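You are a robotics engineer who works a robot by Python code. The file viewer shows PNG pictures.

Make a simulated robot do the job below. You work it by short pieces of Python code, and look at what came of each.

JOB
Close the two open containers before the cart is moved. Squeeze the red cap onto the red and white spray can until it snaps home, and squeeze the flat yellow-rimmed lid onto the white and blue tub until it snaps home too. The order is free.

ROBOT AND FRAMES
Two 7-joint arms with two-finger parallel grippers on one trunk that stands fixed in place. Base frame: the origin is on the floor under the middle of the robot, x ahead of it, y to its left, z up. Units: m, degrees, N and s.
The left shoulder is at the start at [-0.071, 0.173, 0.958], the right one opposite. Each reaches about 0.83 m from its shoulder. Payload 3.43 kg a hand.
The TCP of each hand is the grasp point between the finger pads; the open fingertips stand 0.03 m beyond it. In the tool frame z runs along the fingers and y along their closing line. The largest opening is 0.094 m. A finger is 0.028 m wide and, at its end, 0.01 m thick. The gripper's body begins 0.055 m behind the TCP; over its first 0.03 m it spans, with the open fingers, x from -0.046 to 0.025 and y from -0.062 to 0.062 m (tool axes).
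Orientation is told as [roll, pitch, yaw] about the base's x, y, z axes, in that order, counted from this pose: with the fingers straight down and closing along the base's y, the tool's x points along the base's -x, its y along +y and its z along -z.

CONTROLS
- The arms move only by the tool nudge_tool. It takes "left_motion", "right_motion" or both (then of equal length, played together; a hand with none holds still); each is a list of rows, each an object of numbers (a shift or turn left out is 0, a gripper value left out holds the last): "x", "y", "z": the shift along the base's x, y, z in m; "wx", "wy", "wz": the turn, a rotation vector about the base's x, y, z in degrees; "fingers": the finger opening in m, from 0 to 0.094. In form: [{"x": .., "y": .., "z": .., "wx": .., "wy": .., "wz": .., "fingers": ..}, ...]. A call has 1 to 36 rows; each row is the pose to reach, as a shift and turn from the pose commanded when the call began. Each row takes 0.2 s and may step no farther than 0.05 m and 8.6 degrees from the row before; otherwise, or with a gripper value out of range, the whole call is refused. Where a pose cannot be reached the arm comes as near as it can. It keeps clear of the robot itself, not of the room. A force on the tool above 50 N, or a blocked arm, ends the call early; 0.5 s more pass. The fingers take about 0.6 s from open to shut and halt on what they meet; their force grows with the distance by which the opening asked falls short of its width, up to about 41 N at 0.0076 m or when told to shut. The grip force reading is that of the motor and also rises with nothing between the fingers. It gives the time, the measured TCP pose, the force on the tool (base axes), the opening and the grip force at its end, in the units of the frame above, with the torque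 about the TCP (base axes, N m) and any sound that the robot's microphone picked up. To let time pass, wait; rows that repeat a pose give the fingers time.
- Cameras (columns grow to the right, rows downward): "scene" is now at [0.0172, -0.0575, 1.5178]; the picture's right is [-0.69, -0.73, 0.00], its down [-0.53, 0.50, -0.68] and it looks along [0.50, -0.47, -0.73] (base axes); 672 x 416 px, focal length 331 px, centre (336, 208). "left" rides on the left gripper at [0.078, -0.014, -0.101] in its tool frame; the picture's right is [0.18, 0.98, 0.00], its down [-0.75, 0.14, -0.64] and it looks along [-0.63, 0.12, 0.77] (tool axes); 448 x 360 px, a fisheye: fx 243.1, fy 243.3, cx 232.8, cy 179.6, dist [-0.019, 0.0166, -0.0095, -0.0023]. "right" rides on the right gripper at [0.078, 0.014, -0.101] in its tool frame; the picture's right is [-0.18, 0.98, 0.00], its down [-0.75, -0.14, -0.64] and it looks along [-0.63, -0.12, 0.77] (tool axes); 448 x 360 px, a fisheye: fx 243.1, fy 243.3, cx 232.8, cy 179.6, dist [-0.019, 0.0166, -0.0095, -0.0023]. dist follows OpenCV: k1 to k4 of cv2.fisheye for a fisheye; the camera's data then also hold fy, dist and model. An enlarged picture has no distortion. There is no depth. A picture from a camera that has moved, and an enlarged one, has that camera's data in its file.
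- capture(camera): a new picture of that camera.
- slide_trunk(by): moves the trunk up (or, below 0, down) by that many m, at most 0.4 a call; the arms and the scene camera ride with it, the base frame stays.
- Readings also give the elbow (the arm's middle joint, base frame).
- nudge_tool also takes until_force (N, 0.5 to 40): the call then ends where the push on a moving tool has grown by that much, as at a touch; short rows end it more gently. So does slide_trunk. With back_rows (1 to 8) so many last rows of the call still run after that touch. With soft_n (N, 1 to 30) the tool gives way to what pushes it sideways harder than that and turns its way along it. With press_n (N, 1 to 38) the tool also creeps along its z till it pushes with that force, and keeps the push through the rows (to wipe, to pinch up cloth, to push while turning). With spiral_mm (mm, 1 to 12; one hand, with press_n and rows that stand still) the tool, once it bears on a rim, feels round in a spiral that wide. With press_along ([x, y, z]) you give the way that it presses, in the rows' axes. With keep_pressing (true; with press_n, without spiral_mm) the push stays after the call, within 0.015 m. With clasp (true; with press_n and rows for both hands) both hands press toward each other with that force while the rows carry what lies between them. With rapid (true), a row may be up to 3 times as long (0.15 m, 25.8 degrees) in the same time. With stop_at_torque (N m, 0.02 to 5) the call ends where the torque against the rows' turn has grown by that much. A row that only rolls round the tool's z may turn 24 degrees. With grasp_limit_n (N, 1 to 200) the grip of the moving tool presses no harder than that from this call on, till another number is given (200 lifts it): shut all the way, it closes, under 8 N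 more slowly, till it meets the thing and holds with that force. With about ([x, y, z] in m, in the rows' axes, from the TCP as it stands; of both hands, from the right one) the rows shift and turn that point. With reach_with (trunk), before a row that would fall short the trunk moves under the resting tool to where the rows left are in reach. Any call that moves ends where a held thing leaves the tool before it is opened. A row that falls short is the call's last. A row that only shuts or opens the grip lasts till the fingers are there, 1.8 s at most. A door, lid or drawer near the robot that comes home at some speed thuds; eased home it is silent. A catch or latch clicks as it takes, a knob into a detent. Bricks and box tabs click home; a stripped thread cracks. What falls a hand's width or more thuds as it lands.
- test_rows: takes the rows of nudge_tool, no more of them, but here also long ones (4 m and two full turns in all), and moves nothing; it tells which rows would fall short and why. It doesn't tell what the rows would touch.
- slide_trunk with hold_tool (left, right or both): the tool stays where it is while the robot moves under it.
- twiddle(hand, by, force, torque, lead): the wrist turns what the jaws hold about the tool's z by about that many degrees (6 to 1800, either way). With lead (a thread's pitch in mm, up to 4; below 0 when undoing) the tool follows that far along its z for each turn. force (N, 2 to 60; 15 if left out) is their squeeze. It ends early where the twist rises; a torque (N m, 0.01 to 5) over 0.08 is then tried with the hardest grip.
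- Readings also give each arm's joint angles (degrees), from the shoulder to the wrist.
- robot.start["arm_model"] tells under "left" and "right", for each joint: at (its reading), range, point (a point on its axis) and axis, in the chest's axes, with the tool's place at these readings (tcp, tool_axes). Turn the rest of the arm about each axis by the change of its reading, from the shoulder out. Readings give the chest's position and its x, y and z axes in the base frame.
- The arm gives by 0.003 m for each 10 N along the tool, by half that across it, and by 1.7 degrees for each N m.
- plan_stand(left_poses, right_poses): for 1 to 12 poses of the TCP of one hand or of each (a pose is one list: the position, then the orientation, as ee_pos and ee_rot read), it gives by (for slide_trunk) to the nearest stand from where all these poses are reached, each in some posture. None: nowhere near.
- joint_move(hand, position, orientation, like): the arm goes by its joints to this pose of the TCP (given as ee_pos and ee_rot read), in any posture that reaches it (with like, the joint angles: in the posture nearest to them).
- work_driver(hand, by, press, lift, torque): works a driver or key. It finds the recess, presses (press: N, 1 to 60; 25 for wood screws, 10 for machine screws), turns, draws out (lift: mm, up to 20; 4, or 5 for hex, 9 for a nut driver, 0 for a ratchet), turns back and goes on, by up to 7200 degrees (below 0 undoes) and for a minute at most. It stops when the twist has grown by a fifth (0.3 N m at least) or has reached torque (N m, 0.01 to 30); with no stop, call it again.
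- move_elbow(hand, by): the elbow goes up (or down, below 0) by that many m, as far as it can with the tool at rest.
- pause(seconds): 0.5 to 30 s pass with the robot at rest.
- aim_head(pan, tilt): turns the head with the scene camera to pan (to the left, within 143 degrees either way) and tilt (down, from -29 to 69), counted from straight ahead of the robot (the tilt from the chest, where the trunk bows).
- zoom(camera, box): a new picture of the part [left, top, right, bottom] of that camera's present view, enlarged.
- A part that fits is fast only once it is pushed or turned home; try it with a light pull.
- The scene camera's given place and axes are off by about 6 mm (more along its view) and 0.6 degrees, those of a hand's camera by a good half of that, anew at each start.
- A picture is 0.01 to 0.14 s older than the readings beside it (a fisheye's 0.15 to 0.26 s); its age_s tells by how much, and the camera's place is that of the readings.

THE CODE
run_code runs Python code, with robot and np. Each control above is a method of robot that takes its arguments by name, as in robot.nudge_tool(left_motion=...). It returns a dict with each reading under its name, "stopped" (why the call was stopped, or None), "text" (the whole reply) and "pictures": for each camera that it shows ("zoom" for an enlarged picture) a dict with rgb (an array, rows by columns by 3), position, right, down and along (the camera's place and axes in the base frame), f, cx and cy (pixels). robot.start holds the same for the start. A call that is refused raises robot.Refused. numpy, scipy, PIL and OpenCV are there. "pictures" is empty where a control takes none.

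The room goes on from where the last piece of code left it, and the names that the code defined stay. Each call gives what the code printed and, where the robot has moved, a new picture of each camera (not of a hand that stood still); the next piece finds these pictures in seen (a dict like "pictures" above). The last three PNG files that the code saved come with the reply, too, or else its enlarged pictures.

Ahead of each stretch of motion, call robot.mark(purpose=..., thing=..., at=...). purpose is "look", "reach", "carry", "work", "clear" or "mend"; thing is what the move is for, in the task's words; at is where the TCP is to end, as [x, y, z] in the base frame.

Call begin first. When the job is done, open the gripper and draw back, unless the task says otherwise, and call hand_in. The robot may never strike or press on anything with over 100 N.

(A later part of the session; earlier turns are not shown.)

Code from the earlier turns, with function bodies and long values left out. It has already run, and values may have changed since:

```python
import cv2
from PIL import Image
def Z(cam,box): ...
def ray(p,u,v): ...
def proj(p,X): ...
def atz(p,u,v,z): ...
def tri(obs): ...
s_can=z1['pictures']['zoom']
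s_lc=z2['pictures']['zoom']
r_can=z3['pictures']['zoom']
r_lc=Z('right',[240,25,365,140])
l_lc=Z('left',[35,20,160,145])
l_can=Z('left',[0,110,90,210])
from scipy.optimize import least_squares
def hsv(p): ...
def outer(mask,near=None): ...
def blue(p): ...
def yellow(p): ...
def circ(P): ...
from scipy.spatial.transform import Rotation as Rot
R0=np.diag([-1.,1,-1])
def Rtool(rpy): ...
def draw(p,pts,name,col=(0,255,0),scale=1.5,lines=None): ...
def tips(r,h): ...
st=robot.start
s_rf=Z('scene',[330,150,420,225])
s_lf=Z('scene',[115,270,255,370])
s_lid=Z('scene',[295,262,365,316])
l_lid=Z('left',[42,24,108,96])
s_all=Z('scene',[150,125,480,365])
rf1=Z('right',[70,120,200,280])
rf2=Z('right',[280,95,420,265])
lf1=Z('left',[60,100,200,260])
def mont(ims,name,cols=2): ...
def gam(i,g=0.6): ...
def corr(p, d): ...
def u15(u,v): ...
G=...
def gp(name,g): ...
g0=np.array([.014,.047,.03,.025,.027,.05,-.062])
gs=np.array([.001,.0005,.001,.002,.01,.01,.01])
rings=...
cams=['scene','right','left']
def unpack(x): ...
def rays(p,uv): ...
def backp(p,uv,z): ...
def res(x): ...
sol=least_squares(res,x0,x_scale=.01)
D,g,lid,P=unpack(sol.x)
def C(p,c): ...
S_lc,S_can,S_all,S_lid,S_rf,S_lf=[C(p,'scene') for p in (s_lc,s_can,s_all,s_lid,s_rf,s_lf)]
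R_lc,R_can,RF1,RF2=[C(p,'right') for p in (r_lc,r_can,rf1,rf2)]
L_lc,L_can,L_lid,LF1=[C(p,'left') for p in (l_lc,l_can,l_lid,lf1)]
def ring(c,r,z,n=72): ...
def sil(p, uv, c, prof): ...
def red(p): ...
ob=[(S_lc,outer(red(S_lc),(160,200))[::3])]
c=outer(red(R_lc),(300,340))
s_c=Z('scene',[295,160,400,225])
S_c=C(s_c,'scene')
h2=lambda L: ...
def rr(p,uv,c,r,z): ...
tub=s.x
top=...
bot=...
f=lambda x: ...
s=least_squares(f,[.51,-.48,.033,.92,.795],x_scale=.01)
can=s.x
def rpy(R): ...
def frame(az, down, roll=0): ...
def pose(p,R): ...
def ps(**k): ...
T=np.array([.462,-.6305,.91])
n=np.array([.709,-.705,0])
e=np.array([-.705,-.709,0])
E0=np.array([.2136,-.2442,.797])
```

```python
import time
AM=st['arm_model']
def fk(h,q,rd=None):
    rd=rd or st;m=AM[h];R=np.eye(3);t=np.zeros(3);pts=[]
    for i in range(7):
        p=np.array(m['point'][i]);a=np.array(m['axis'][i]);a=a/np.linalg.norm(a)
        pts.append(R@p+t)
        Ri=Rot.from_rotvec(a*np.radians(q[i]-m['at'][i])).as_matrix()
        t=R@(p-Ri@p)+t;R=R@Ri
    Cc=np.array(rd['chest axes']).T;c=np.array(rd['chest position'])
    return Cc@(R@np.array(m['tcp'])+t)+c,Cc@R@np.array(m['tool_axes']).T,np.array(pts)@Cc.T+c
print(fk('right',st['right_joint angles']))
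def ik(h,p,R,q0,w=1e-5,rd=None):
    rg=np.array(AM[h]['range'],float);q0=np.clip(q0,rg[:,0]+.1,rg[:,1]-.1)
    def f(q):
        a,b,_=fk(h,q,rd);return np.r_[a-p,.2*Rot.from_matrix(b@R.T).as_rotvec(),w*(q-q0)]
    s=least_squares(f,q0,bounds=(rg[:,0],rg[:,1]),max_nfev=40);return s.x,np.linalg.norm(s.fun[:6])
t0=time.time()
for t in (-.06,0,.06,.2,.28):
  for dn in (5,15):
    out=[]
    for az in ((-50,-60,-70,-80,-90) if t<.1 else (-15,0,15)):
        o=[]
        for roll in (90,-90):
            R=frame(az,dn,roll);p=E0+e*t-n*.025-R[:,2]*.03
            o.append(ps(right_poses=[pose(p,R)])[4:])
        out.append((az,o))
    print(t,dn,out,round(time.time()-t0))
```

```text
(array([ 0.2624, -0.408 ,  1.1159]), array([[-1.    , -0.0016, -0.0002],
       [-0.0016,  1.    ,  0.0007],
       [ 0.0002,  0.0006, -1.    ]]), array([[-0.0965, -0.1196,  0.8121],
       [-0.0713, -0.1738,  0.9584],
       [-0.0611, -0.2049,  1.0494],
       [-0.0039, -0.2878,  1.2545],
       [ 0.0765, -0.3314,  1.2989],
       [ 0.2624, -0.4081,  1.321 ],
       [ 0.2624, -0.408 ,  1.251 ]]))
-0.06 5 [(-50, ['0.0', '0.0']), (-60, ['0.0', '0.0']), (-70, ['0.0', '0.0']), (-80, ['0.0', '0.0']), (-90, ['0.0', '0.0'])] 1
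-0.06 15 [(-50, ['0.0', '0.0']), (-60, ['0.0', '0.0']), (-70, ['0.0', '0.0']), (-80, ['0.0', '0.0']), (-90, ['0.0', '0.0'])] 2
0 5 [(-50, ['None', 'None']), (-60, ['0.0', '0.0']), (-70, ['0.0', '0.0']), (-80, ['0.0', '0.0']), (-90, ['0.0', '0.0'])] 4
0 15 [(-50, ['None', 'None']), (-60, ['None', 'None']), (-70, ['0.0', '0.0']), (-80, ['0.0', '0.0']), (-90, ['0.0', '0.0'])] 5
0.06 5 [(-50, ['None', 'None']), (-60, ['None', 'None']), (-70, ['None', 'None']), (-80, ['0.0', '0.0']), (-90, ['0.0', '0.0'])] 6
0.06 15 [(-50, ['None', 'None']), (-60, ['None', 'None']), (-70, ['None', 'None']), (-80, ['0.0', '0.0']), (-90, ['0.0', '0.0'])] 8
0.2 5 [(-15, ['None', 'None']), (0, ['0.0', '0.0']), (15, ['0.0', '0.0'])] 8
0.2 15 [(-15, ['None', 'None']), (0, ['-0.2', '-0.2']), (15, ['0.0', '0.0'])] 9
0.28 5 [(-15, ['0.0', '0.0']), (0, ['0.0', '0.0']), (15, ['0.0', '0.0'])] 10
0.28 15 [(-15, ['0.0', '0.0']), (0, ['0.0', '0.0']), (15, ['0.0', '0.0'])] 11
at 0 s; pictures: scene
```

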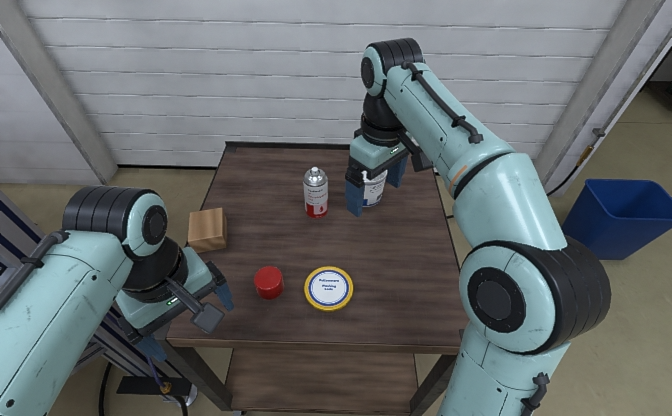

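```python
from scipy.spatial.transform import Slerp
def follow(h,q,ways,rd=None,n=6,pr=True):
    for p,R in ways:
        p0,Ra,_=fk(h,q,rd);sl=Slerp([0,1],Rot.from_matrix([Ra,R]));worst=0
        for s in np.linspace(0,1,n+1)[1:]:
            q,er=ik(h,p0+(p-p0)*s,sl(s).as_matrix(),q,rd=rd);worst=max(worst,er)
        J=fk(h,q,rd)[2]
        if pr: print('  ',np.round(p,3),'q',q.round(0),'err %.3f %.3f'%(worst,er),'elbow',J[3].round(2),'wrist',J[5].round(2))
    return q
q0=np.array(st['right_joint angles'])
for roll in (90,-90):
  for t,az in ((-.06,-65),(-.03,-75)):
    print(roll,t,az)
    R=frame(az,5,roll);p=E0+e*t-n*.025-R[:,2]*.03
    Rt=frame(-50,10,roll);pt=T-Rt[:,2]*.075
    Rp=frame(-50,50,roll)
    follow('right',q0,[(np.array([.31,-.35,.83]),frame(az,60,roll)),(E0+e*t+n*.03+[0,0,.03],frame(az,60,roll)),(p-R[:,2]*.03,R),(p,R),(p+[0.03,-.08,.15],R),(pt,Rt),(T-Rp[:,2]*.03,Rp)])
print('cap')
for dn in (90,70,55):
  for az in (0,-30):
    print(dn,az);follow('right',q0,[(np.array([.4017,-.2336,.84]),frame(az,dn)),(np.array([.5125,-.479,1.02]),frame(az-20,dn)),(np.array([.5125,-.479,.96]),frame(az-20,dn))])
```

```text
90 -0.06 -65
   [ 0.31 -0.35  0.83] q [121. -37.  96. 125.  -7.  13. 149.] err 0.000 0.000 elbow [ 0.11 -0.12  1.22] wrist [ 0.27 -0.26  1.01]
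   [ 0.277 -0.223  0.827] q [100. -49.  95. 133.   1.  18. 161.] err 0.000 0.000 elbow [ 0.05 -0.02  1.22] wrist [ 0.23 -0.13  1.  ]
   [ 0.213 -0.13   0.802] q [ 75. -84. 101. 142.   9.  23. 172.] err 0.113 0.113 elbow [-0.1   0.12  1.1 ] wrist [0.14 0.   0.95]
   [ 0.226 -0.157  0.8  ] q [ 81. -84. 100. 143.  10.  16. 172.] err 0.109 0.109 elbow [-0.07  0.12  1.1 ] wrist [ 0.15 -0.03  0.94]
   [ 0.256 -0.237  0.95 ] q [ 83. -84.  76. 140. -11.  17. 172.] err 0.054 0.054 elbow [-0.05  0.11  1.11] wrist [ 0.17 -0.07  1.03]
   [ 0.415 -0.574  0.923] q [129. -18.  90. 118.  18. -28.  85.] err 0.097 0.097 elbow [ 0.07 -0.23  1.25] wrist [ 0.24 -0.38  1.05]
   [ 0.45  -0.616  0.933] q [129. -10.  90. 102. 153. -10. -55.] err 0.130 0.130 elbow [ 0.04 -0.26  1.25] wrist [ 0.25 -0.43  1.12]
90 -0.03 -75
   [ 0.31 -0.35  0.83] q [123. -39.  97. 121. -10.  20. 162.] err 0.000 0.000 elbow [ 0.12 -0.11  1.22] wrist [ 0.28 -0.25  1.01]
   [ 0.256 -0.244  0.827] q [101. -47.  94. 135.  -5.  21. 172.] err 0.000 0.000 elbow [ 0.06 -0.03  1.22] wrist [ 0.23 -0.15  1.  ]
   [ 0.202 -0.148  0.802] q [ 79. -84.  99. 140.  10.  30. 172.] err 0.117 0.117 elbow [-0.07  0.12  1.1 ] wrist [ 0.16 -0.01  0.95]
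   [ 0.209 -0.176  0.8  ] q [ 84. -84.  98. 142.  11.  23. 172.] err 0.112 0.112 elbow [-0.05  0.12  1.09] wrist [ 0.16 -0.04  0.94]
   [ 0.239 -0.256  0.95 ] q [ 87. -84.  75. 138. -10.  26. 172.] err 0.056 0.056 elbow [-0.03  0.11  1.1 ] wrist [ 0.19 -0.08  1.03]
   [ 0.415 -0.574  0.923] q [129. -18.  90. 118.  18. -28.  85.] err 0.097 0.097 elbow [ 0.07 -0.23  1.25] wrist [ 0.24 -0.38  1.05]
   [ 0.45  -0.616  0.933] q [129. -10.  90. 102. 152. -10. -55.] err 0.130 0.130 elbow [ 0.04 -0.26  1.25] wrist [ 0.25 -0.43  1.12]
-90 -0.06 -65
   [ 0.31 -0.35  0.83] q [ 16.  10.  10. 125. -80.  43.  28.] err 0.000 0.000 elbow [ 0.06 -0.3   1.23] wrist [ 0.27 -0.26  1.01]
   [ 0.277 -0.223  0.827] q [  3.  14.  19. 133. -78.  57.  49.] err 0.000 0.000 elbow [ 0.09 -0.27  1.22] wrist [ 0.23 -0.13  1.  ]
   [ 0.213 -0.13   0.802] q [-31.  62.   8. 129. -77. 112. 102.] err 0.000 0.000 elbow [ 0.21 -0.07  1.08] wrist [0.13 0.06 0.82]
   [ 0.226 -0.157  0.8  ] q [-28.  60.   5. 131. -82. 111. 101.] err 0.000 0.000 elbow [ 0.21 -0.08  1.09] wrist [0.14 0.03 0.82]
   [ 0.256 -0.237  0.95 ] q [-25.  23.   4. 142. -93. 109.  74.] err 0.000 0.000 elbow [ 0.12 -0.2   1.22] wrist [ 0.17 -0.05  0.97]
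   [ 0.415 -0.574  0.923] q [  15.   22.  -20.  105. -158.   48.   74.] err 0.000 0.000 elbow [ 0.11 -0.32  1.18] wrist [ 0.28 -0.42  0.96]
   [ 0.45  -0.616  0.933] q [  -2.   42.  -71.   62. -136.  -38.   79.] err 0.000 0.000 elbow [ 0.19 -0.28  1.13] wrist [ 0.36 -0.51  1.09]
-90 -0.03 -75
   [ 0.31 -0.35  0.83] q [ 15.  12.  10. 121. -75.  49.  33.] err 0.000 0.000 elbow [ 0.08 -0.3   1.22] wrist [ 0.28 -0.25  1.01]
   [ 0.256 -0.244  0.827] q [  4.  12.  17. 135. -74.  58.  54.] err 0.000 0.000 elbow [ 0.08 -0.28  1.23] wrist [ 0.23 -0.15  1.  ]
   [ 0.202 -0.148  0.802] q [-29.  60.   7. 127. -70. 111. 103.] err 0.000 0.000 elbow [ 0.21 -0.08  1.08] wrist [0.15 0.05 0.82]
   [ 0.209 -0.176  0.8  ] q [-26.  59.   5. 129. -75. 109. 103.] err 0.000 0.000 elbow [ 0.22 -0.1   1.09] wrist [0.16 0.02 0.82]
   [ 0.239 -0.256  0.95 ] q [-23.  23.   3. 139. -86. 110.  76.] err 0.000 0.000 elbow [ 0.12 -0.21  1.22] wrist [ 0.19 -0.06  0.97]
   [ 0.415 -0.574  0.923] q [  15.   22.  -20.  105. -158.   48.   74.] err 0.000 0.000 elbow [ 0.11 -0.32  1.18] wrist [ 0.28 -0.42  0.96]
   [ 0.45  -0.616  0.933] q [ 39.  28.  13.  62. -43.  38. -53.] err 0.000 0.000 elbow [ 0.11 -0.37  1.15] wrist [ 0.36 -0.51  1.09]
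cap
90 0
   [ 0.402 -0.234  0.84 ] q [  8.  25.  10.  91. -29.  57.  14.] err 0.000 0.000 elbow [ 0.14 -0.28  1.18] wrist [ 0.4  -0.23  1.05]
   [ 0.512 -0.479  1.02 ] q [ 17.  44.   5.  13. -21.  94.  -5.] err 0.062 0.062 elbow [ 0.19 -0.31  1.09] wrist [ 0.44 -0.44  1.2 ]
   [ 0.512 -0.479  0.96 ] q [ 18.  49.  -1.  13. -15.  92.  -6.] err 0.047 0.047 elbow [ 0.2  -0.32  1.06] wrist [ 0.45 -0.45  1.15]
90 -30
   [ 0.402 -0.234  0.84 ] q [  6.  25.   8.  91. -28.  57.  44.] err 0.000 0.000 elbow [ 0.14 -0.28  1.18] wrist [ 0.4  -0.23  1.05]
   [ 0.512 -0.479  1.02 ] q [ 17.  44.   3.  13. -20.  94.  25.] err 0.062 0.062 elbow [ 0.19 -0.31  1.09] wrist [ 0.44 -0.44  1.2 ]
   [ 0.512 -0.479  0.96 ] q [ 18.  49.  -3.  13. -13.  92.  24.] err 0.047 0.047 elbow [ 0.2  -0.32  1.06] wrist [ 0.45 -0.45  1.15]
70 0
   [ 0.402 -0.234  0.84 ] q [  7.  16.   6. 110. -42.  29.  26.] err 0.000 0.000 elbow [ 0.1  -0.29  1.21] wrist [ 0.33 -0.23  1.03]
   [ 0.512 -0.479  1.02 ] q [ 18.  43.   4.  13. -18.  85.  -6.] err 0.012 0.012 elbow [ 0.19 -0.32  1.09] wrist [ 0.43 -0.45  1.21]
   [ 0.512 -0.479  0.96 ] q [ 21.  42.   4.  25. -17.  76.  -4.] err 0.000 0.000 elbow [ 0.18 -0.33  1.09] wrist [ 0.45 -0.45  1.15]
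70 -30
   [ 0.402 -0.234  0.84 ] q [  3.  19.   8. 109. -57.  39.  72.] err 0.000 0.000 elbow [ 0.11 -0.28  1.21] wrist [ 0.34 -0.2   1.03]
   [ 0.512 -0.479  1.02 ] q [ 15.  45.   7.  13. -33.  86.  27.] err 0.016 0.016 elbow [ 0.2  -0.3   1.09] wrist [ 0.45 -0.42  1.2 ]
   [ 0.512 -0.479  0.96 ] q [ 17.  50.   7.  13. -32.  84.  27.] err 0.001 0.001 elbow [ 0.21 -0.3   1.06] wrist [ 0.47 -0.42  1.15]
55 0
   [ 0.402 -0.234  0.84 ] q [ 15.  13.  14. 122. -98.  15.  80.] err 0.000 0.000 elbow [ 0.08 -0.3   1.22] wrist [ 0.28 -0.23  1.01]
   [ 0.512 -0.479  1.02 ] q [ 36.  27.  33.  52. -37.  56.   8.] err 0.000 0.000 elbow [ 0.12 -0.35  1.16] wrist [ 0.4  -0.44  1.19]
   [ 0.512 -0.479  0.96 ] q [ 39.  28.  32.  62. -38.  45.  11.] err 0.000 0.000 elbow [ 0.11 -0.36  1.15] wrist [ 0.4  -0.44  1.13]
55 -30
   [ 0.402 -0.234  0.84 ] q [  7.  18.  15. 119. -94.  40. 107.] err 0.000 0.000 elbow [ 0.1  -0.28  1.21] wrist [ 0.3  -0.17  1.01]
   [ 0.512 -0.479  1.02 ] q [ 21.  30.  19.  47. -52.  65.  44.] err 0.000 0.000 elbow [ 0.15 -0.32  1.15] wrist [ 0.44 -0.39  1.19]
   [ 0.512 -0.479  0.96 ] q [ 23.  30.  17.  58. -54.  55.  51.] err 0.000 0.000 elbow [ 0.14 -0.33  1.15] wrist [ 0.44 -0.39  1.13]
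at 0 s; pictures: none, as the robot has not moved
```

```python
Sc=C(st['pictures']['scene'],'scene');Lc=C(st['pictures']['left'],'left');Rc=C(st['pictures']['right'],'right')
print(backp(Sc,[(160,395),(120,378),(195,378)],0))
print(backp(Lc,[(262,120),(403,152),(440,205),(290,190)],0))
Image.fromarray(gam(cv2.resize(st['pictures']['left']['rgb'],None,fx=2.4,fy=2.4,interpolation=cv2.INTER_CUBIC),.75)).save('a.png')
Image.fromarray(gam(Z('scene',[0,170,240,416])['rgb'],.75)).save('b.png')
Image.fromarray(gam(Z('left',[330,140,448,340])['rgb'],.75)).save('c.png')
```

```text
[[0.7418 0.1935 0.    ]
 [0.9173 0.2868 0.    ]
 [0.7036 0.0603 0.    ]]
[[0.7361 0.1825 0.    ]
 [0.7184 1.2089 0.    ]
 [1.1255 2.1536 0.    ]
 [1.1895 0.4929 0.    ]]
at 0 s; pictures: a.png, b.png, c.png
```

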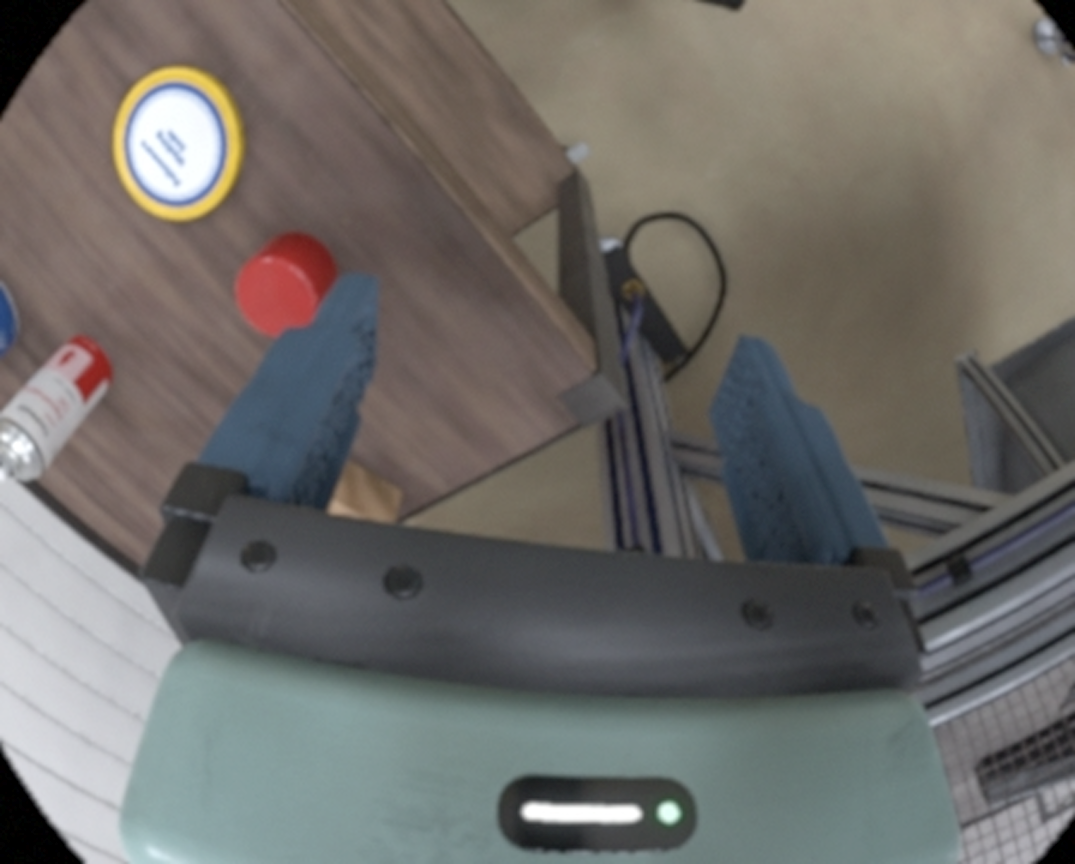

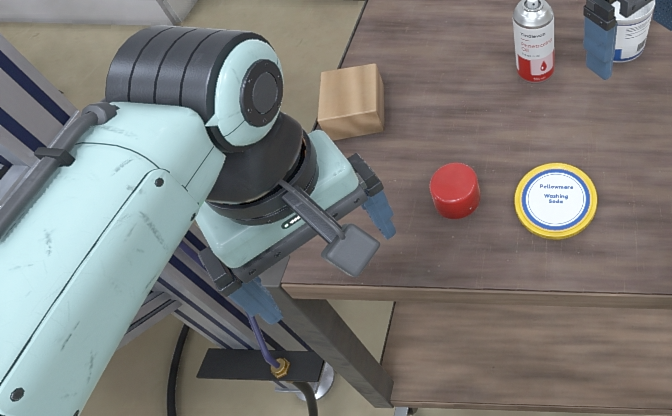

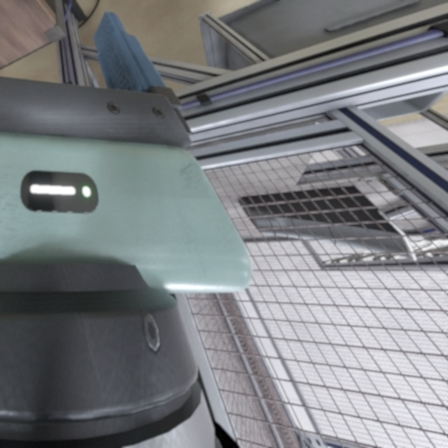

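```python
from scipy.ndimage import gaussian_filter1d
last=st
def cur(h): return np.array(last[h+'_ee_pos']),Rtool(last[h+'_ee_rot'])
def path(h,ways,N=None,v=.036,w=6.8,start=None,sm=.05,fing0=None):
    # ways: (p,R,fingers or None); one smooth eased path
    p0,Ra=start or cur(h);f0=fing0 if fing0 is not None else min(.094,last[h+'_finger_gap'])
    P=[p0];Rs=[Ra];F=[f0];S=[0]
    for p,R,f in ways:
        d=max(np.linalg.norm(p-P[-1])/v,np.degrees(Rot.from_matrix(R@Rs[-1].T).magnitude())/w,1e-3)
        P.append(np.array(p,float));Rs.append(R);F.append(F[-1] if f is None else f);S.append(S[-1]+d)
    M=400;s=np.linspace(0,S[-1],M)
    Q=Slerp(S,Rot.from_matrix(Rs))(s).as_quat()
    for i in range(1,M):
        if Q[i]@Q[i-1]<0: Q[i]*=-1
    A=np.c_[np.stack([np.interp(s,S,np.array(P)[:,k]) for k in range(3)],1),Q,np.interp(s,S,F)]
    if len(ways)>1 and sm:
        B=np.r_[2*A[0]-A[:0:-1],A,2*A[-1]-A[-2::-1]];A=gaussian_filter1d(B,sm*M,axis=0)[M-1:2*M-1]
    N=N or int(np.ceil(S[-1]))+2
    vel=np.minimum(1,np.minimum(np.arange(N)+.6,N-np.arange(N)-.5)/2.3);u=np.cumsum(vel)/vel.sum()
    rows=[]
    for x in u:
        a=np.array([np.interp(x*(M-1),np.arange(M),A[:,k]) for k in range(8)])
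        d=a[:3]-p0;rv=np.degrees((Rot.from_quat(a[3:7])*Rot.from_matrix(Ra).inv()).as_rotvec())
        r=dict(zip(('x','y','z','wx','wy','wz'),[round(float(t),5) for t in (*d,*rv)]))
        if any(f is not None for _,_,f in ways): r['fingers']=round(float(np.clip(a[7],0,.094)),4)
        rows.append(r)
    return rows
def show(r,hs=('right',)):
    print('t',r['time_s'],'stopped:',r['stopped'])
    for h in hs: print(h,r[h+'_ee_pos'],r[h+'_ee_rot'],'F',r[h+'_ft_force'],'T',r[h+'_torque'],'gap',r[h+'_finger_gap'],r[h+'_grasp_force'],'q',r[h+'_joint angles'],'elbow',r[h+'_elbow'])
    for l in r['text'].split('\n'):
        if not l.startswith(('left_','right_','time_s','chest axes','head','trunk')): print('  ',l)
def go(**k):
    global last
    last=robot.nudge_tool(**k);show(last,[h for h in ('left','right') if h+'_motion' in k]);return last
Rcap=frame(-25,55);pcap=np.array([.4017,-.2336,.829])
pre=pcap-Rcap[:,2]*.04+[0,0,.035]
Rl=frame(-78,47);pl=np.array([.35,.18,1.0])-Rl@np.array([.078,-.014,-.101]);print(pl)
follow('left',np.array(st['left_joint angles']),[(pl,Rl)]);follow('right',q0,[(pre,Rcap),(pcap,Rcap),(np.array([.5125,-.479,1.01]),Rcap)])
rl=path('left',[(np.array([.35,.04,1.04]),frame(-30,72),None),(pl,Rl,None)],N=16,sm=.1)
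rr_=path('right',[(np.array([.32,-.31,.98]),frame(-17,65),None),(pre,Rcap,None)],N=16,sm=.1)
print(robot.test_rows(left_motion=rl,right_motion=rr_)['text'])
```

```text
[0.3899 0.0597 0.9793]
   [0.39  0.06  0.979] q [ -6.  14.   4.  97.  24.  52. -88.] err 0.000 0.000 elbow [0.09 0.27 1.23] wrist [0.36 0.2  1.13]
   [ 0.381 -0.224  0.897] q [ 11.   8.  23. 122. -82.  39.  92.] err 0.000 0.000 elbow [ 0.05 -0.28  1.24] wrist [ 0.27 -0.17  1.06]
   [ 0.402 -0.234  0.829] q [ 13.  19.  20. 121. -99.  37. 106.] err 0.000 0.000 elbow [ 0.11 -0.29  1.2 ] wrist [ 0.3  -0.18  1.  ]
   [ 0.512 -0.479  1.01 ] q [ 36.  27.  33.  54. -42.  55.  16.] err 0.000 0.000 elbow [ 0.12 -0.35  1.16] wrist [ 0.41 -0.43  1.18]
every row is in reach
at 0 s; pictures: scene
```

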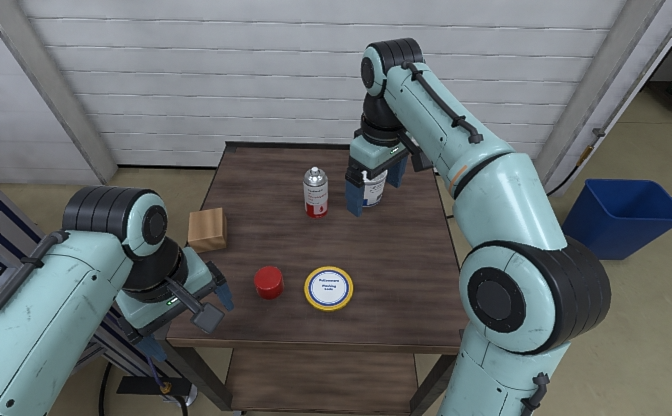

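```python
robot.mark(purpose='reach',thing='red cap',at=[float(v) for v in pcap])
r1=go(left_motion=rl,right_motion=rr_)
a_r=Z('right',[140,20,340,220]);a_l=Z('left',[170,100,290,220]);a_s=Z('scene',[295,150,405,225])
```

```text
t 3.6 stopped: None
left [0.3923, 0.0604, 0.9787] [-0.1, -43.1, -77.7] F [-0.1, 0.1, 0.4] T [0.04, -0.01, -0.01] gap 0.0941 0.0 q [-7.5, 13.9, 1.4, 96.4, 25.4, 52.4, -88.3] elbow [0.0849, 0.2622, 1.2264]
right [0.3808, -0.2242, 0.895] [-0.2, -34.9, -24.9] F [0.0, -0.3, 0.4] T [-0.02, 0.0, -0.02] gap 0.0942 0.0 q [20.5, 8.5, 32.7, 122.4, -83.3, 40.5, 92.9] elbow [0.0557, -0.2911, 1.2332]
   left joints allow a turn about the tool's z of: [90.0, -270.0]
   right joints allow a turn about the tool's z of: [80.0, -260.0]
   chest position: [-0.1008, -0.0003, 0.9636]
at 4 s; pictures: scene, right, left, 131_zoom.png, 132_zoom.png, 133_zoom.png
```

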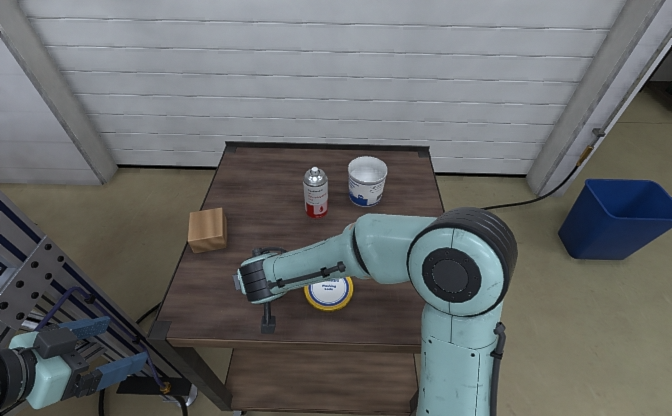

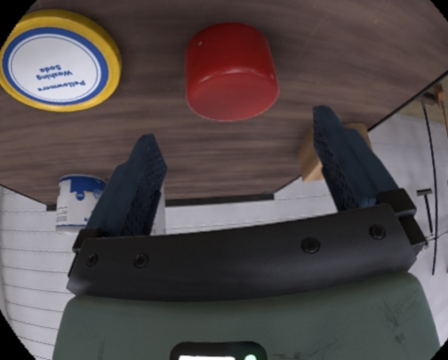

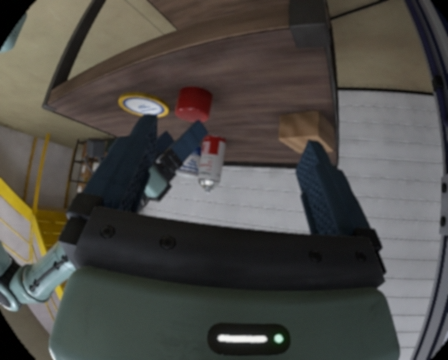

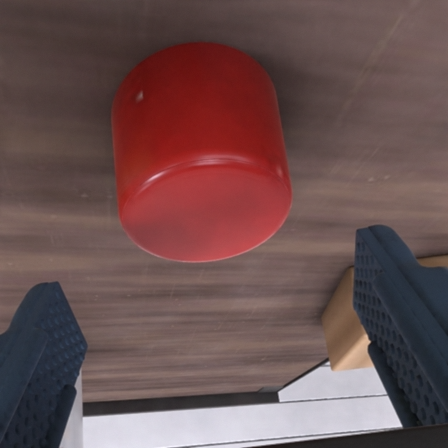

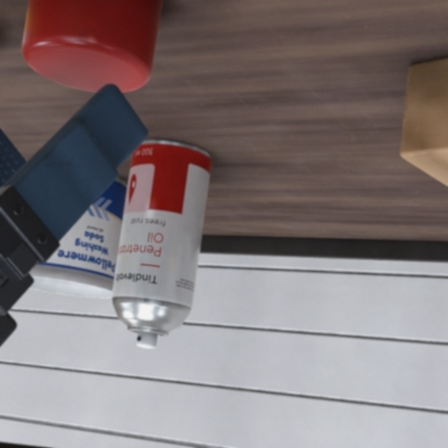

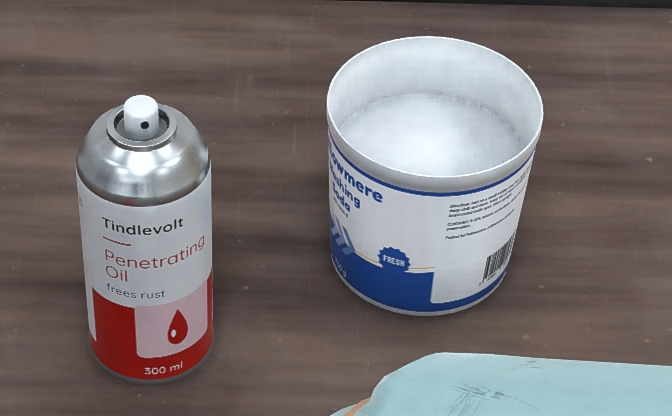

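```python
b_lid=Z('right',[0,0,130,125]);b_tub=Z('right',[45,165,120,240]);b_lcan=Z('left',[165,125,240,200]);b_llid=Z('left',[112,65,217,140])
b_stub=Z('scene',[312,147,424,216])
mod=lambda:[ring(tub,tub[2],tub[3]),ring(tub,tub[4],.792),ring(can,can[2],can[3]),ring(can,can[2],can[4]),ring(can,.008,.952),ring([.3026,-.3328],.0578,.8026),ring([.3026,-.3328],.0578,.791),ring([.4017,-.2336],.0316,.8357),ring([.4017,-.2336],.0316,.791)]
def ov(p,lines,scale=1.5,col=(0,255,0),pts=None,g=1):
    im=cv2.resize(np.ascontiguousarray(gam(p['rgb'],g)),None,fx=scale,fy=scale,interpolation=cv2.INTER_CUBIC)
    for L in lines:
        L=np.array(L)
        if ((L-p['position'])@p['along']).min()<.005: continue
        q=((proj(p,L)+.5)*scale-.5)
        if np.abs(q).max()<30000: cv2.polylines(im,[(q*16).round().astype(np.int32)],False,col,1,cv2.LINE_AA,4)
    if pts is not None:
        for u,v in (proj(p,np.array(pts))+.5)*scale-.5:
            if abs(u)<9000 and abs(v)<9000: cv2.circle(im,(int(round(u)),int(round(v))),2,(255,255,0),-1)
    return im
mont([ov(C(a_r,'right'),mod()),ov(C(b_lid,'right'),mod())],'a.png')
mont([ov(C(b_tub,'right'),mod()),ov(C(b_lcan,'left'),mod(),pts=tips(last,'right'))],'b.png')
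mont([ov(C(b_stub,'scene'),mod()),ov(C(b_llid,'left'),mod())],'c.png')
```

```text
at 4 s; pictures: a.png, b.png
```

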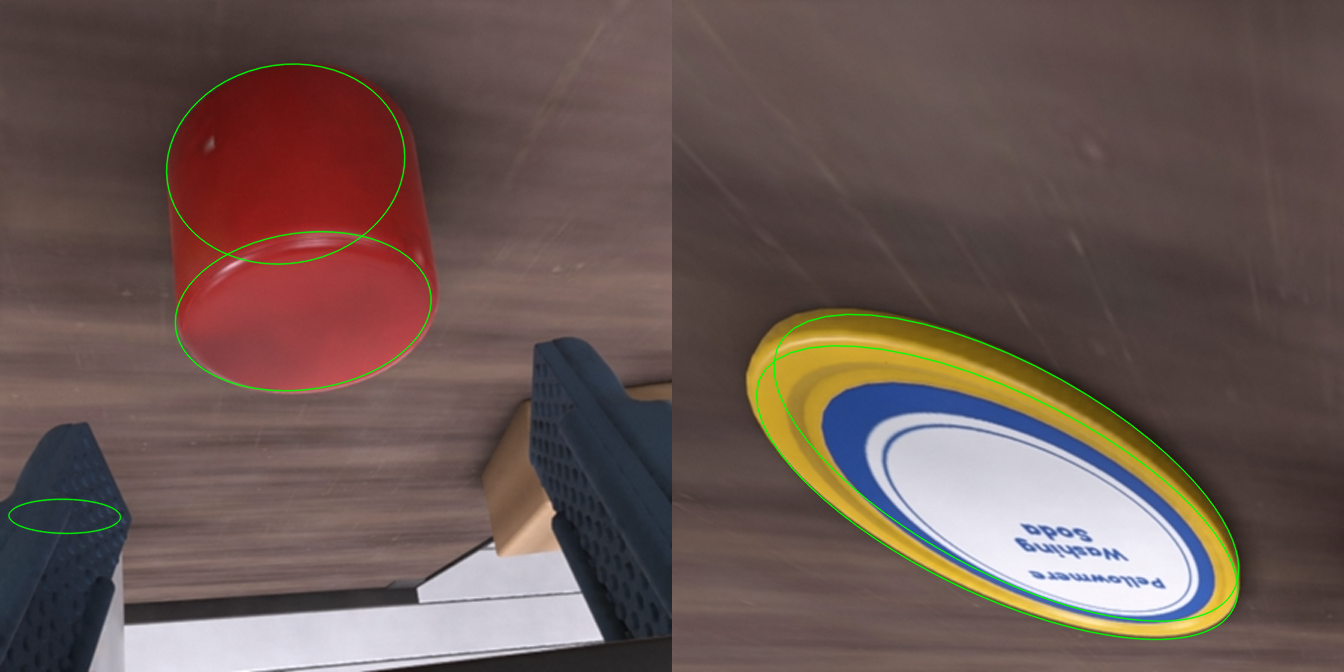

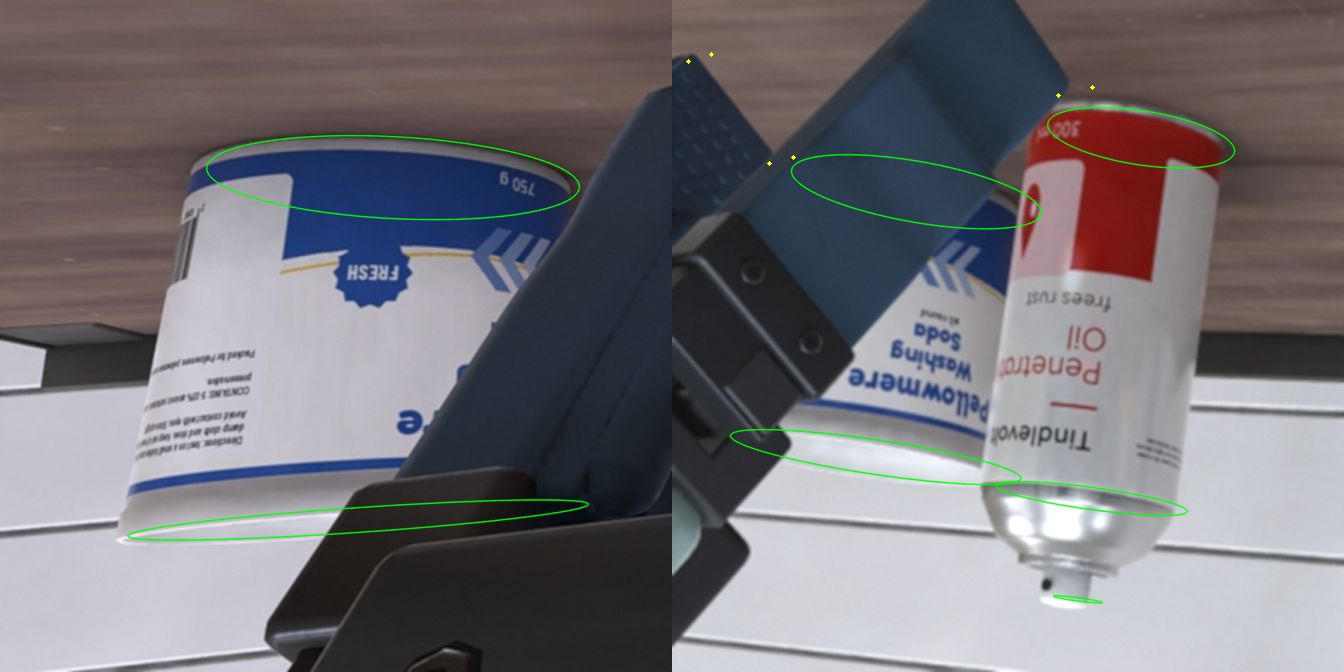

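View /workdir/runs/start0/c.png

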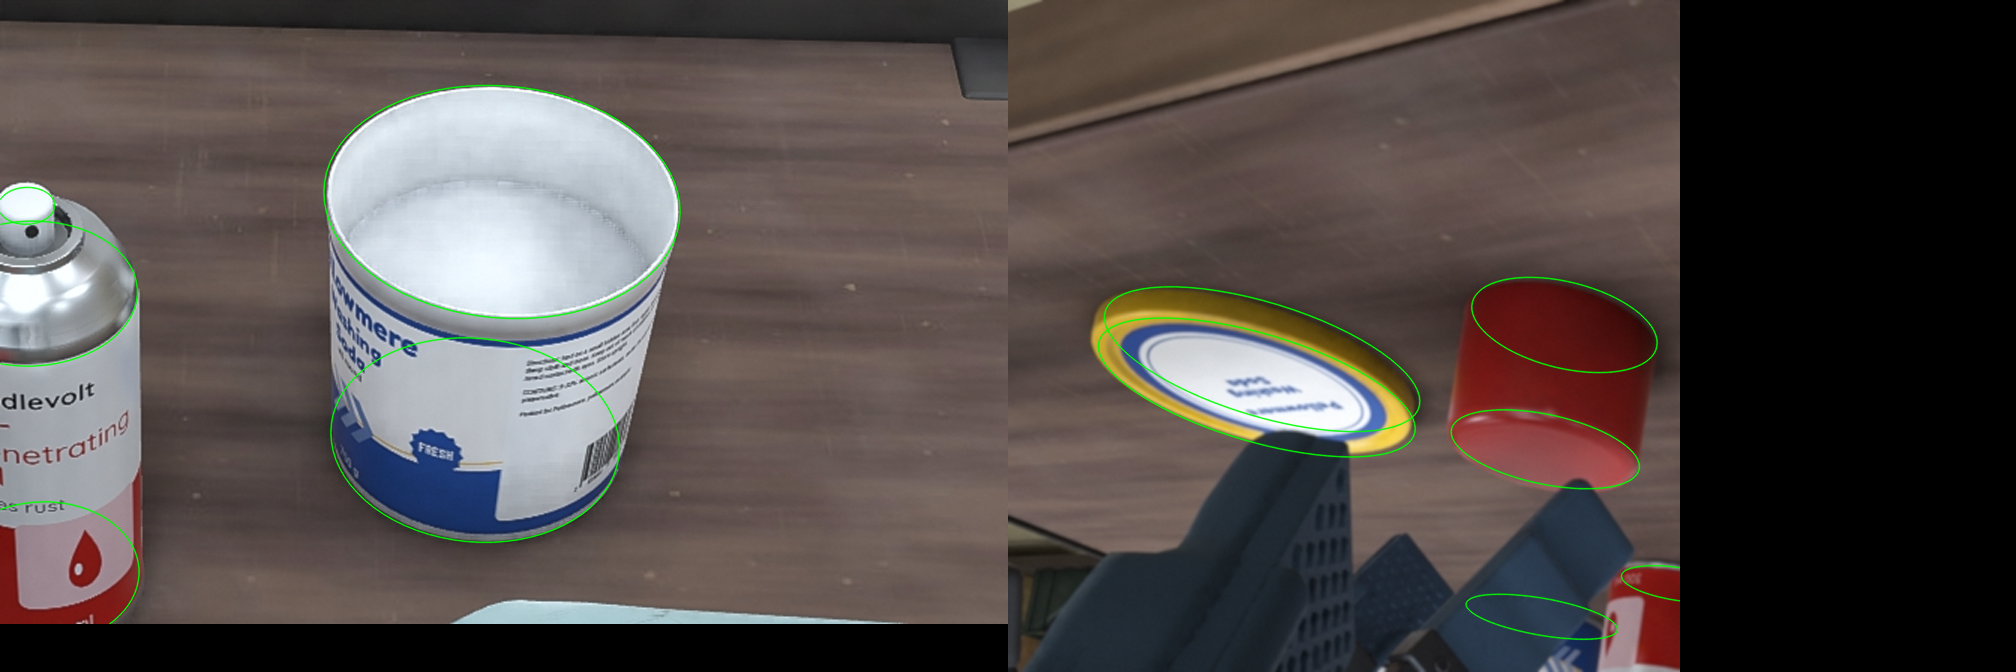

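```python
PT={'nozzle':[('scene',s_can,(182.5,117.5)),('right',r_can,(298.5,325.5)),('left',l_can,(41,337)),('left1',b_lcan,u15(1046-672,584))],
    'drop':[('scene',s_can,(209.5,312.5)),('right',r_can,(307,164)),('left',l_can,(207,206)),('left1',b_lcan,u15(1033-672,209))],
    'fresh':[('scene',b_stub,u15(436,452)),('right1',b_tub,u15(373,272))],
    'ftip':[('left1',b_llid,u15(1402-1008,533))]}
c=outer(blue(b_llid),(165,250));
hb=hsv(b_lid);mb=(hb[...,0]>100)&(hb[...,0]<125)&(hb[...,1]>110)&(hb[...,2]>70)
rings=rings[:3]+[('right1',b_lid,outer(mb,(240,340))[::12])]
hb=hsv(b_llid);mb=(hb[...,0]>100)&(hb[...,0]<125)&(hb[...,1]>90)&(hb[...,2]>85)
c=outer(mb,(165,250));rings.append(('left1',b_llid,c[c[:,1]<280][::12]))
capob=[('scene',s_lc,outer(red(s_lc),(160,200))[::14])]
def red2(p,s=105):
    h=hsv(p);return ((h[...,0]<6)|(h[...,0]>170))&(h[...,1]>s)&(h[...,2]>40)
capob.append(('right1',a_r,outer(red2(a_r),(200,150))[::14]))
c=outer(red2(b_llid,115),(365,250));capob.append(('left1',b_llid,c[(c[:,1]>205)&(c[:,1]<290)][::10]))
hb=hsv(b_stub);c=outer(hb[...,2]>170,(335,130));tubtop=c[c[:,1]<130][::12]
views=['right0','left0','right1','left1']
def unpack(x):
    D={c:x[6*i:6*i+6] for i,c in enumerate(cams)};g=x[18:25];lid=x[25:29];k=29
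    P={n:x[k+3*i:k+3+3*i] for i,n in enumerate(PT)};k+=3*len(PT)
    V={n:x[k+6*i:k+6+6*i] for i,n in enumerate(views)};k+=24
    W={'scene':D['scene'],'right':D['right']+V['right0'],'left':D['left']+V['left0'],'right1':D['right']+V['right1'],'left1':D['left']+V['left1']}
    return D,g,lid,P,V,W,x[k:k+5],x[k+5:k+9]
def capprof(r,z0,z1): return [(z0,r),(z1-.003,r),(z1-.0009,r-.0009),(z1,r-.003)]
def res(x):
    D,g,lid,P,V,W,cp,tb=unpack(x);r=[]
    for c in cams: r+=list(D[c]/((1 if c=='scene' else .6)*np.array([.006,.006,.009,.0105,.0105,.0105])))
    for v in V.values(): r+=list(v/np.array([.0005]*3+[.0025]*3))
    r+=list((g-g0)/gs)
    for c,p,h,nm,uv in G:
        X=np.array(st[h+'_ee_pos'])+Rtool(st[h+'_ee_rot'])@gp(nm,g)
        r+=list((proj(corr(p,D[c]),X)[0]-uv)/(2.5 if c=='scene' else 1.5))
    r+=list((P['ftip']-np.array(r1['right_ee_pos'])-Rtool(r1['right_ee_rot'])@gp('t-n',g))/.0007)
    for k in PT:
        for c,p,uv in PT[k]: r+=list((proj(corr(p,W[c]),P[k])[0]-uv)/1.)
    for c,p,uv in rings: r+=list(rr(corr(p,W[c]),uv,lid[:2],lid[3],lid[2])/.001)
    for c,p,uv in capob: r+=list(sil(corr(p,W[c]),uv,cp[:2],capprof(*cp[2:]))/.001)
    q=corr(b_stub,W['scene']);r+=list(rr(q,np.r_[tubtop,[u15(500,318),u15(400,290),u15(620,293)]],tb[:2],tb[2],tb[3])/.001)
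    r+=[(sil(corr(b_tub,W['right1']),[u15(117,539)],tb[:2],[(tb[3]-.004,tb[2]),(tb[3]+.004,tb[2])])[0])/.0005]
    d=rays(corr(b_tub,W['right1']),[u15(118,541)])[0];o=corr(b_tub,W['right1'])['position'];t=(tb[:2]-o[:2])@d[:2]/(d[:2]@d[:2]);r+=[(o[2]+t*d[2]-tb[3])/.0005]
    return np.array(r)
x0=np.r_[sol.x[:35],.43,-.6,.83,.37,-.27,.86,np.zeros(24),.4017,-.2336,.0316,.791,.836,tub[:4]]
sol2=least_squares(res,x0,x_scale=.01,loss='soft_l1',max_nfev=25);D,g,lid,P,V,W,cp,tb=unpack(sol2.x)
print(sol2.cost,len(sol2.fun),D,g,lid,P,V,'cap',cp,'tub',tb,sep='\n')
ob=[(corr(p,W[c]),outer(yellow(p),nn)[::6]) for c,p,nn in (('scene',s_lid,(326,205)),('right',r_lc,(120,220)))]
hb=hsv(b_lid);my=(hb[...,0]>14)&(hb[...,0]<35)&(hb[...,1]>140)&(hb[...,2]>35);ob.append((corr(b_lid,W['right1']),outer(my,(240,340))[::6]))
lidprof=lambda r,z0,z1:[(z0,r),(z1-.0015,r),(z1,r-.0015)]
s=least_squares(lambda x:np.concatenate([sil(p,uv,x[:2],lidprof(*x[2:])) for p,uv in ob]),[.3027,-.3327,.059,.79,.802],x_scale=.01,loss='soft_l1',f_scale=.0005);print('lid',s.x,s.fun.std());LID=s.x
```

```text
76.87759646839915
444
{'scene': array([ 0.0108,  0.0065,  0.0056, -0.0033,  0.0098, -0.0065]), 'right': array([-0.0026, -0.0007,  0.0069, -0.0105,  0.0008, -0.0004]), 'left': array([ 0.0025, -0.0016, -0.0009,  0.0002, -0.0021,  0.0038])}
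[ 0.0132  0.0473  0.0296  0.023   0.0217  0.0395 -0.0622]
[ 0.3044 -0.3326  0.8012  0.0476]
{'nozzle': array([ 0.5055, -0.4736,  0.9498]), 'drop': array([ 0.4828, -0.467 ,  0.8313]), 'fresh': array([ 0.4393, -0.5807,  0.8369]), 'ftip': array([ 0.3648, -0.2699,  0.8636])}
{'right0': array([ 0.0001, -0.    ,  0.    ,  0.0008,  0.0011,  0.0001]), 'left0': array([-0.    ,  0.0001, -0.    , -0.0009, -0.0024,  0.0001]), 'right1': array([ 0.0001,  0.0001,  0.0018, -0.0026,  0.0001, -0.0033]), 'left1': array([-0.0001, -0.0002, -0.0002,  0.0004,  0.0054, -0.0005])}
cap
[ 0.4036 -0.2334  0.0319  0.7931  0.838 ]
tub
[ 0.4601 -0.6262  0.0547  0.9031]
lid [ 0.3046 -0.3326  0.0576  0.7939  0.8036] 0.000808717536986472
at 4 s; pictures: none, as the robot has not moved
```

```python
pcap=np.array([.403,-.2334,.831])
robot.mark(purpose='reach',thing='red cap',at=[float(v) for v in pcap])
rows=path('right',[(pcap+[-.002,.001,.025],Rcap,.094),(pcap,Rcap,.084)],N=6,sm=.12)
rows.append({**rows[-1],'fingers':.05})
r2=go(right_motion=rows)
c_r=Z('right',[130,50,340,260]);c_l=Z('left',[155,75,235,155])
```

```text
t 5.7 stopped: None
right [0.4041, -0.2322, 0.8314] [0.1, -34.8, -25.0] F [0.3, 0.7, 0.4] T [0.0, 0.01, 0.01] gap 0.066 41.1 q [20.3, 19.5, 28.7, 120.3, -98.7, 40.2, 104.3] elbow [0.1086, -0.3055, 1.1976]
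   right joints allow a turn about the tool's z of: [70.0, -280.0]
   chest position: [-0.1009, -0.0004, 0.9636]
at 6 s; pictures: scene, right, 141_zoom.png, 142_zoom.png
```

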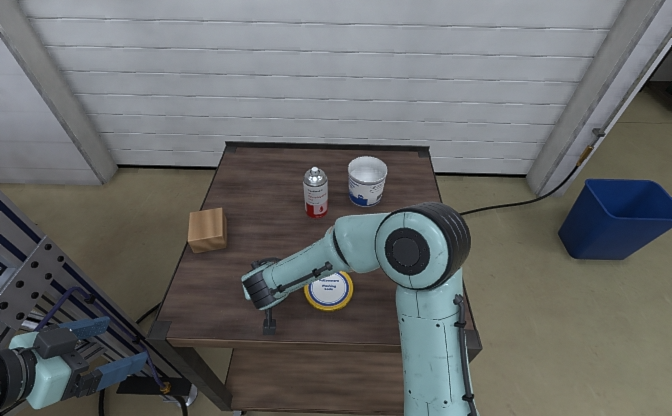

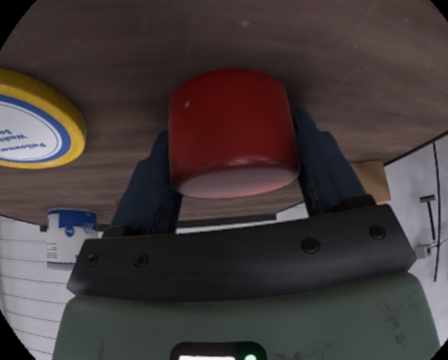

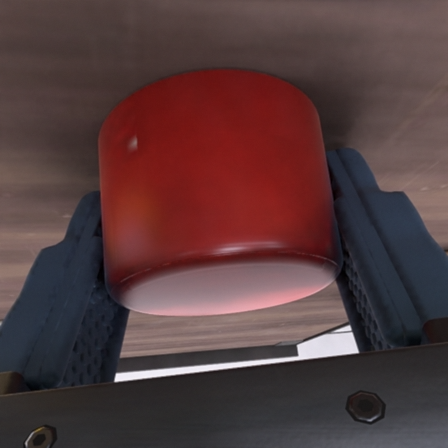

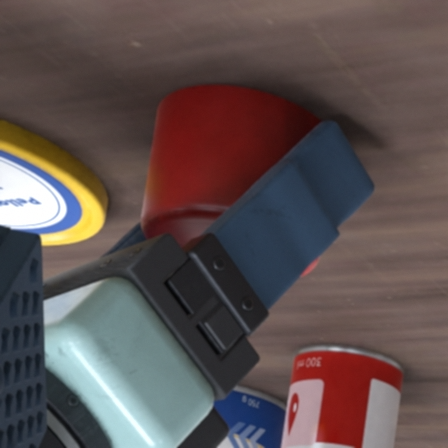

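```python
CR=corr(c_r,D['right']);CL=corr(c_l,W['left1'])
c=outer(red2(c_r),(210,170));uvr=np.r_[c[c[:,1]<140][::10],[(102,220),(105,280),(113,299),(140,311),(190,316),(250,311),(300,299),(332,281),(335,220)]]
c=outer(red2(c_l,115),(210,150));uvl=c[((c[:,1]<110)|(c[:,0]<158))&(c[:,1]<170)][::8];uvl=np.r_[uvl,[(141,222),(316,265)]]
s=least_squares(lambda x:np.r_[sil(CR,uvr,x[:2],capprof(*x[2:])),sil(CL,uvl,x[:2],capprof(*x[2:]))],cp,x_scale=.01,loss='soft_l1',f_scale=.0005);print(s.x,s.fun.std());capfit=s.x
for r_ in (.032,.033):
    s=least_squares(lambda x:sil(CR,uvr,x[:2],capprof(r_,*x[2:])),cp[[0,1,3,4]],x_scale=.01,loss='soft_l1',f_scale=.0005);print(r_,s.x,s.fun.std())
L=[ring(capfit,capfit[2],capfit[3]),ring(capfit,capfit[2],capfit[4]-.003)]
mont([ov(CR,L,pts=tips(last,'right'),g=.7),ov(CL,L,pts=tips(last,'right'),g=.7)],'a.png')
Sc_=corr(s_c,W['scene']);Rc_=corr(r_can,W['right']);Lc_=corr(l_can,W['left']);L1=corr(b_lcan,W['left1'])
top2=[(p,uv) for p,(_,uv) in zip((Sc_,Rc_,Lc_),top)];bot2=[(p,uv) for p,(_,uv) in zip((Sc_,Rc_,Lc_),bot)]
f=lambda x:np.concatenate([rr(p,uv,x[:2],x[2],x[3]) for p,uv in top2]+[rr(p,uv,x[:2],x[2],x[4]) for p,uv in bot2]+[2*sil(L1,[u15(u-672,v) for u,v in((982,480),(1029,140),(1173,510),(1220,180))],x[:2],[(.79,x[2]),(.93,x[2])])])
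s=least_squares(f,can,x_scale=.01);print('can',s.x,s.fun.std());can=s.x
print('nozzle top',tri([(Sc_,*h2([254,117])),(Lc_,35,347),(L1,*u15(1064-672,602))]))
```

```text
[ 0.404  -0.2314  0.0326  0.7947  0.8397] 0.0017561136673965969
0.032 [ 0.4017 -0.2302  0.7953  0.8403] 0.0004554217333497803
0.033 [ 0.4047 -0.232   0.7931  0.8395] 0.0004789339649273138
can [ 0.5135 -0.4783  0.0323  0.9198  0.7983] 0.0010440099588607155
nozzle top (array([ 0.5127, -0.4779,  0.9537]), [np.float64(0.0008991475039434955), np.float64(0.0013769906861190906), np.float64(0.0005199679623066325)])
at 6 s; pictures: a.png
```

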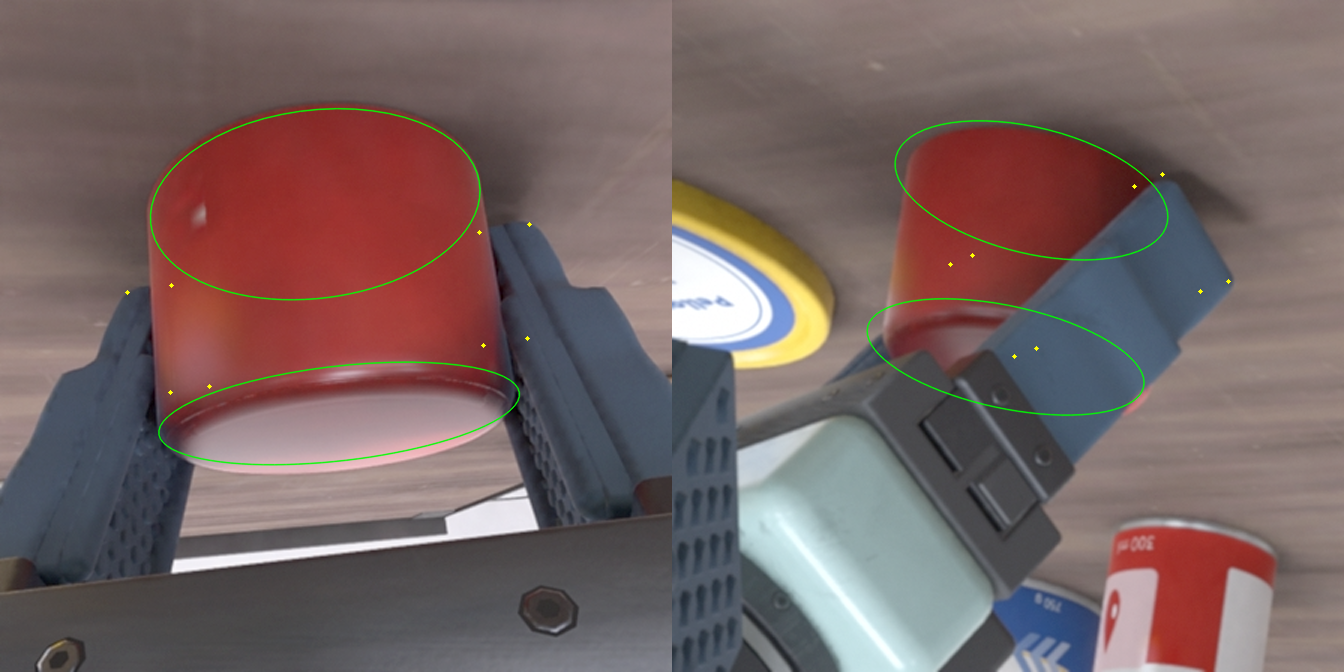

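```python
print(b_lcan['position'],b_lcan['along'],c_l['position'],c_l['along'])
pc=np.array([.5127,-.4783,.985])
rows=path('right',[(pcap+[.005,-.01,.07],Rcap,None),(np.array([.465,-.375,1.012]),Rcap,None),(np.array([.5127,-.4783,1.017]),Rcap,None),(pc,Rcap,None)],v=.032,sm=.04)
t=robot.test_rows(right_motion=rows)['text'];print(t)
if t.startswith('every'):
    robot.mark(purpose='carry',thing='red cap',at=[.5127,-.4783,.96])
    r3=go(right_motion=rows)
    d_r=Z('right',[120,0,340,220]);d_l=Z('left',[170,145,245,220])
    print(d_l['position'],d_l['along'])
```

```text
[0.351  0.1789 0.9982] [ 0.323  -0.9378 -0.1271] [0.3518 0.1775 0.9984] [ 0.3235 -0.9376 -0.1277]
every row is in reach
t 9.1 stopped: None
right [0.5136, -0.4791, 0.985] [-0.2, -35.4, -25.0] F [-0.5, 0.6, 0.1] T [-0.02, 0.01, 0.04] gap 0.066 40.9 q [37.2, 27.5, 32.8, 59.0, -43.1, 49.9, 18.1] elbow [0.1143, -0.3512, 1.1581]
   right joints allow a turn about the tool's z of: [170.0, -200.0]
   chest position: [-0.1008, -0.0005, 0.9637]
[0.3519 0.1775 0.9984] [ 0.3236 -0.9376 -0.1277]
at 9 s; pictures: scene, right, 146_zoom.png, 147_zoom.png
```

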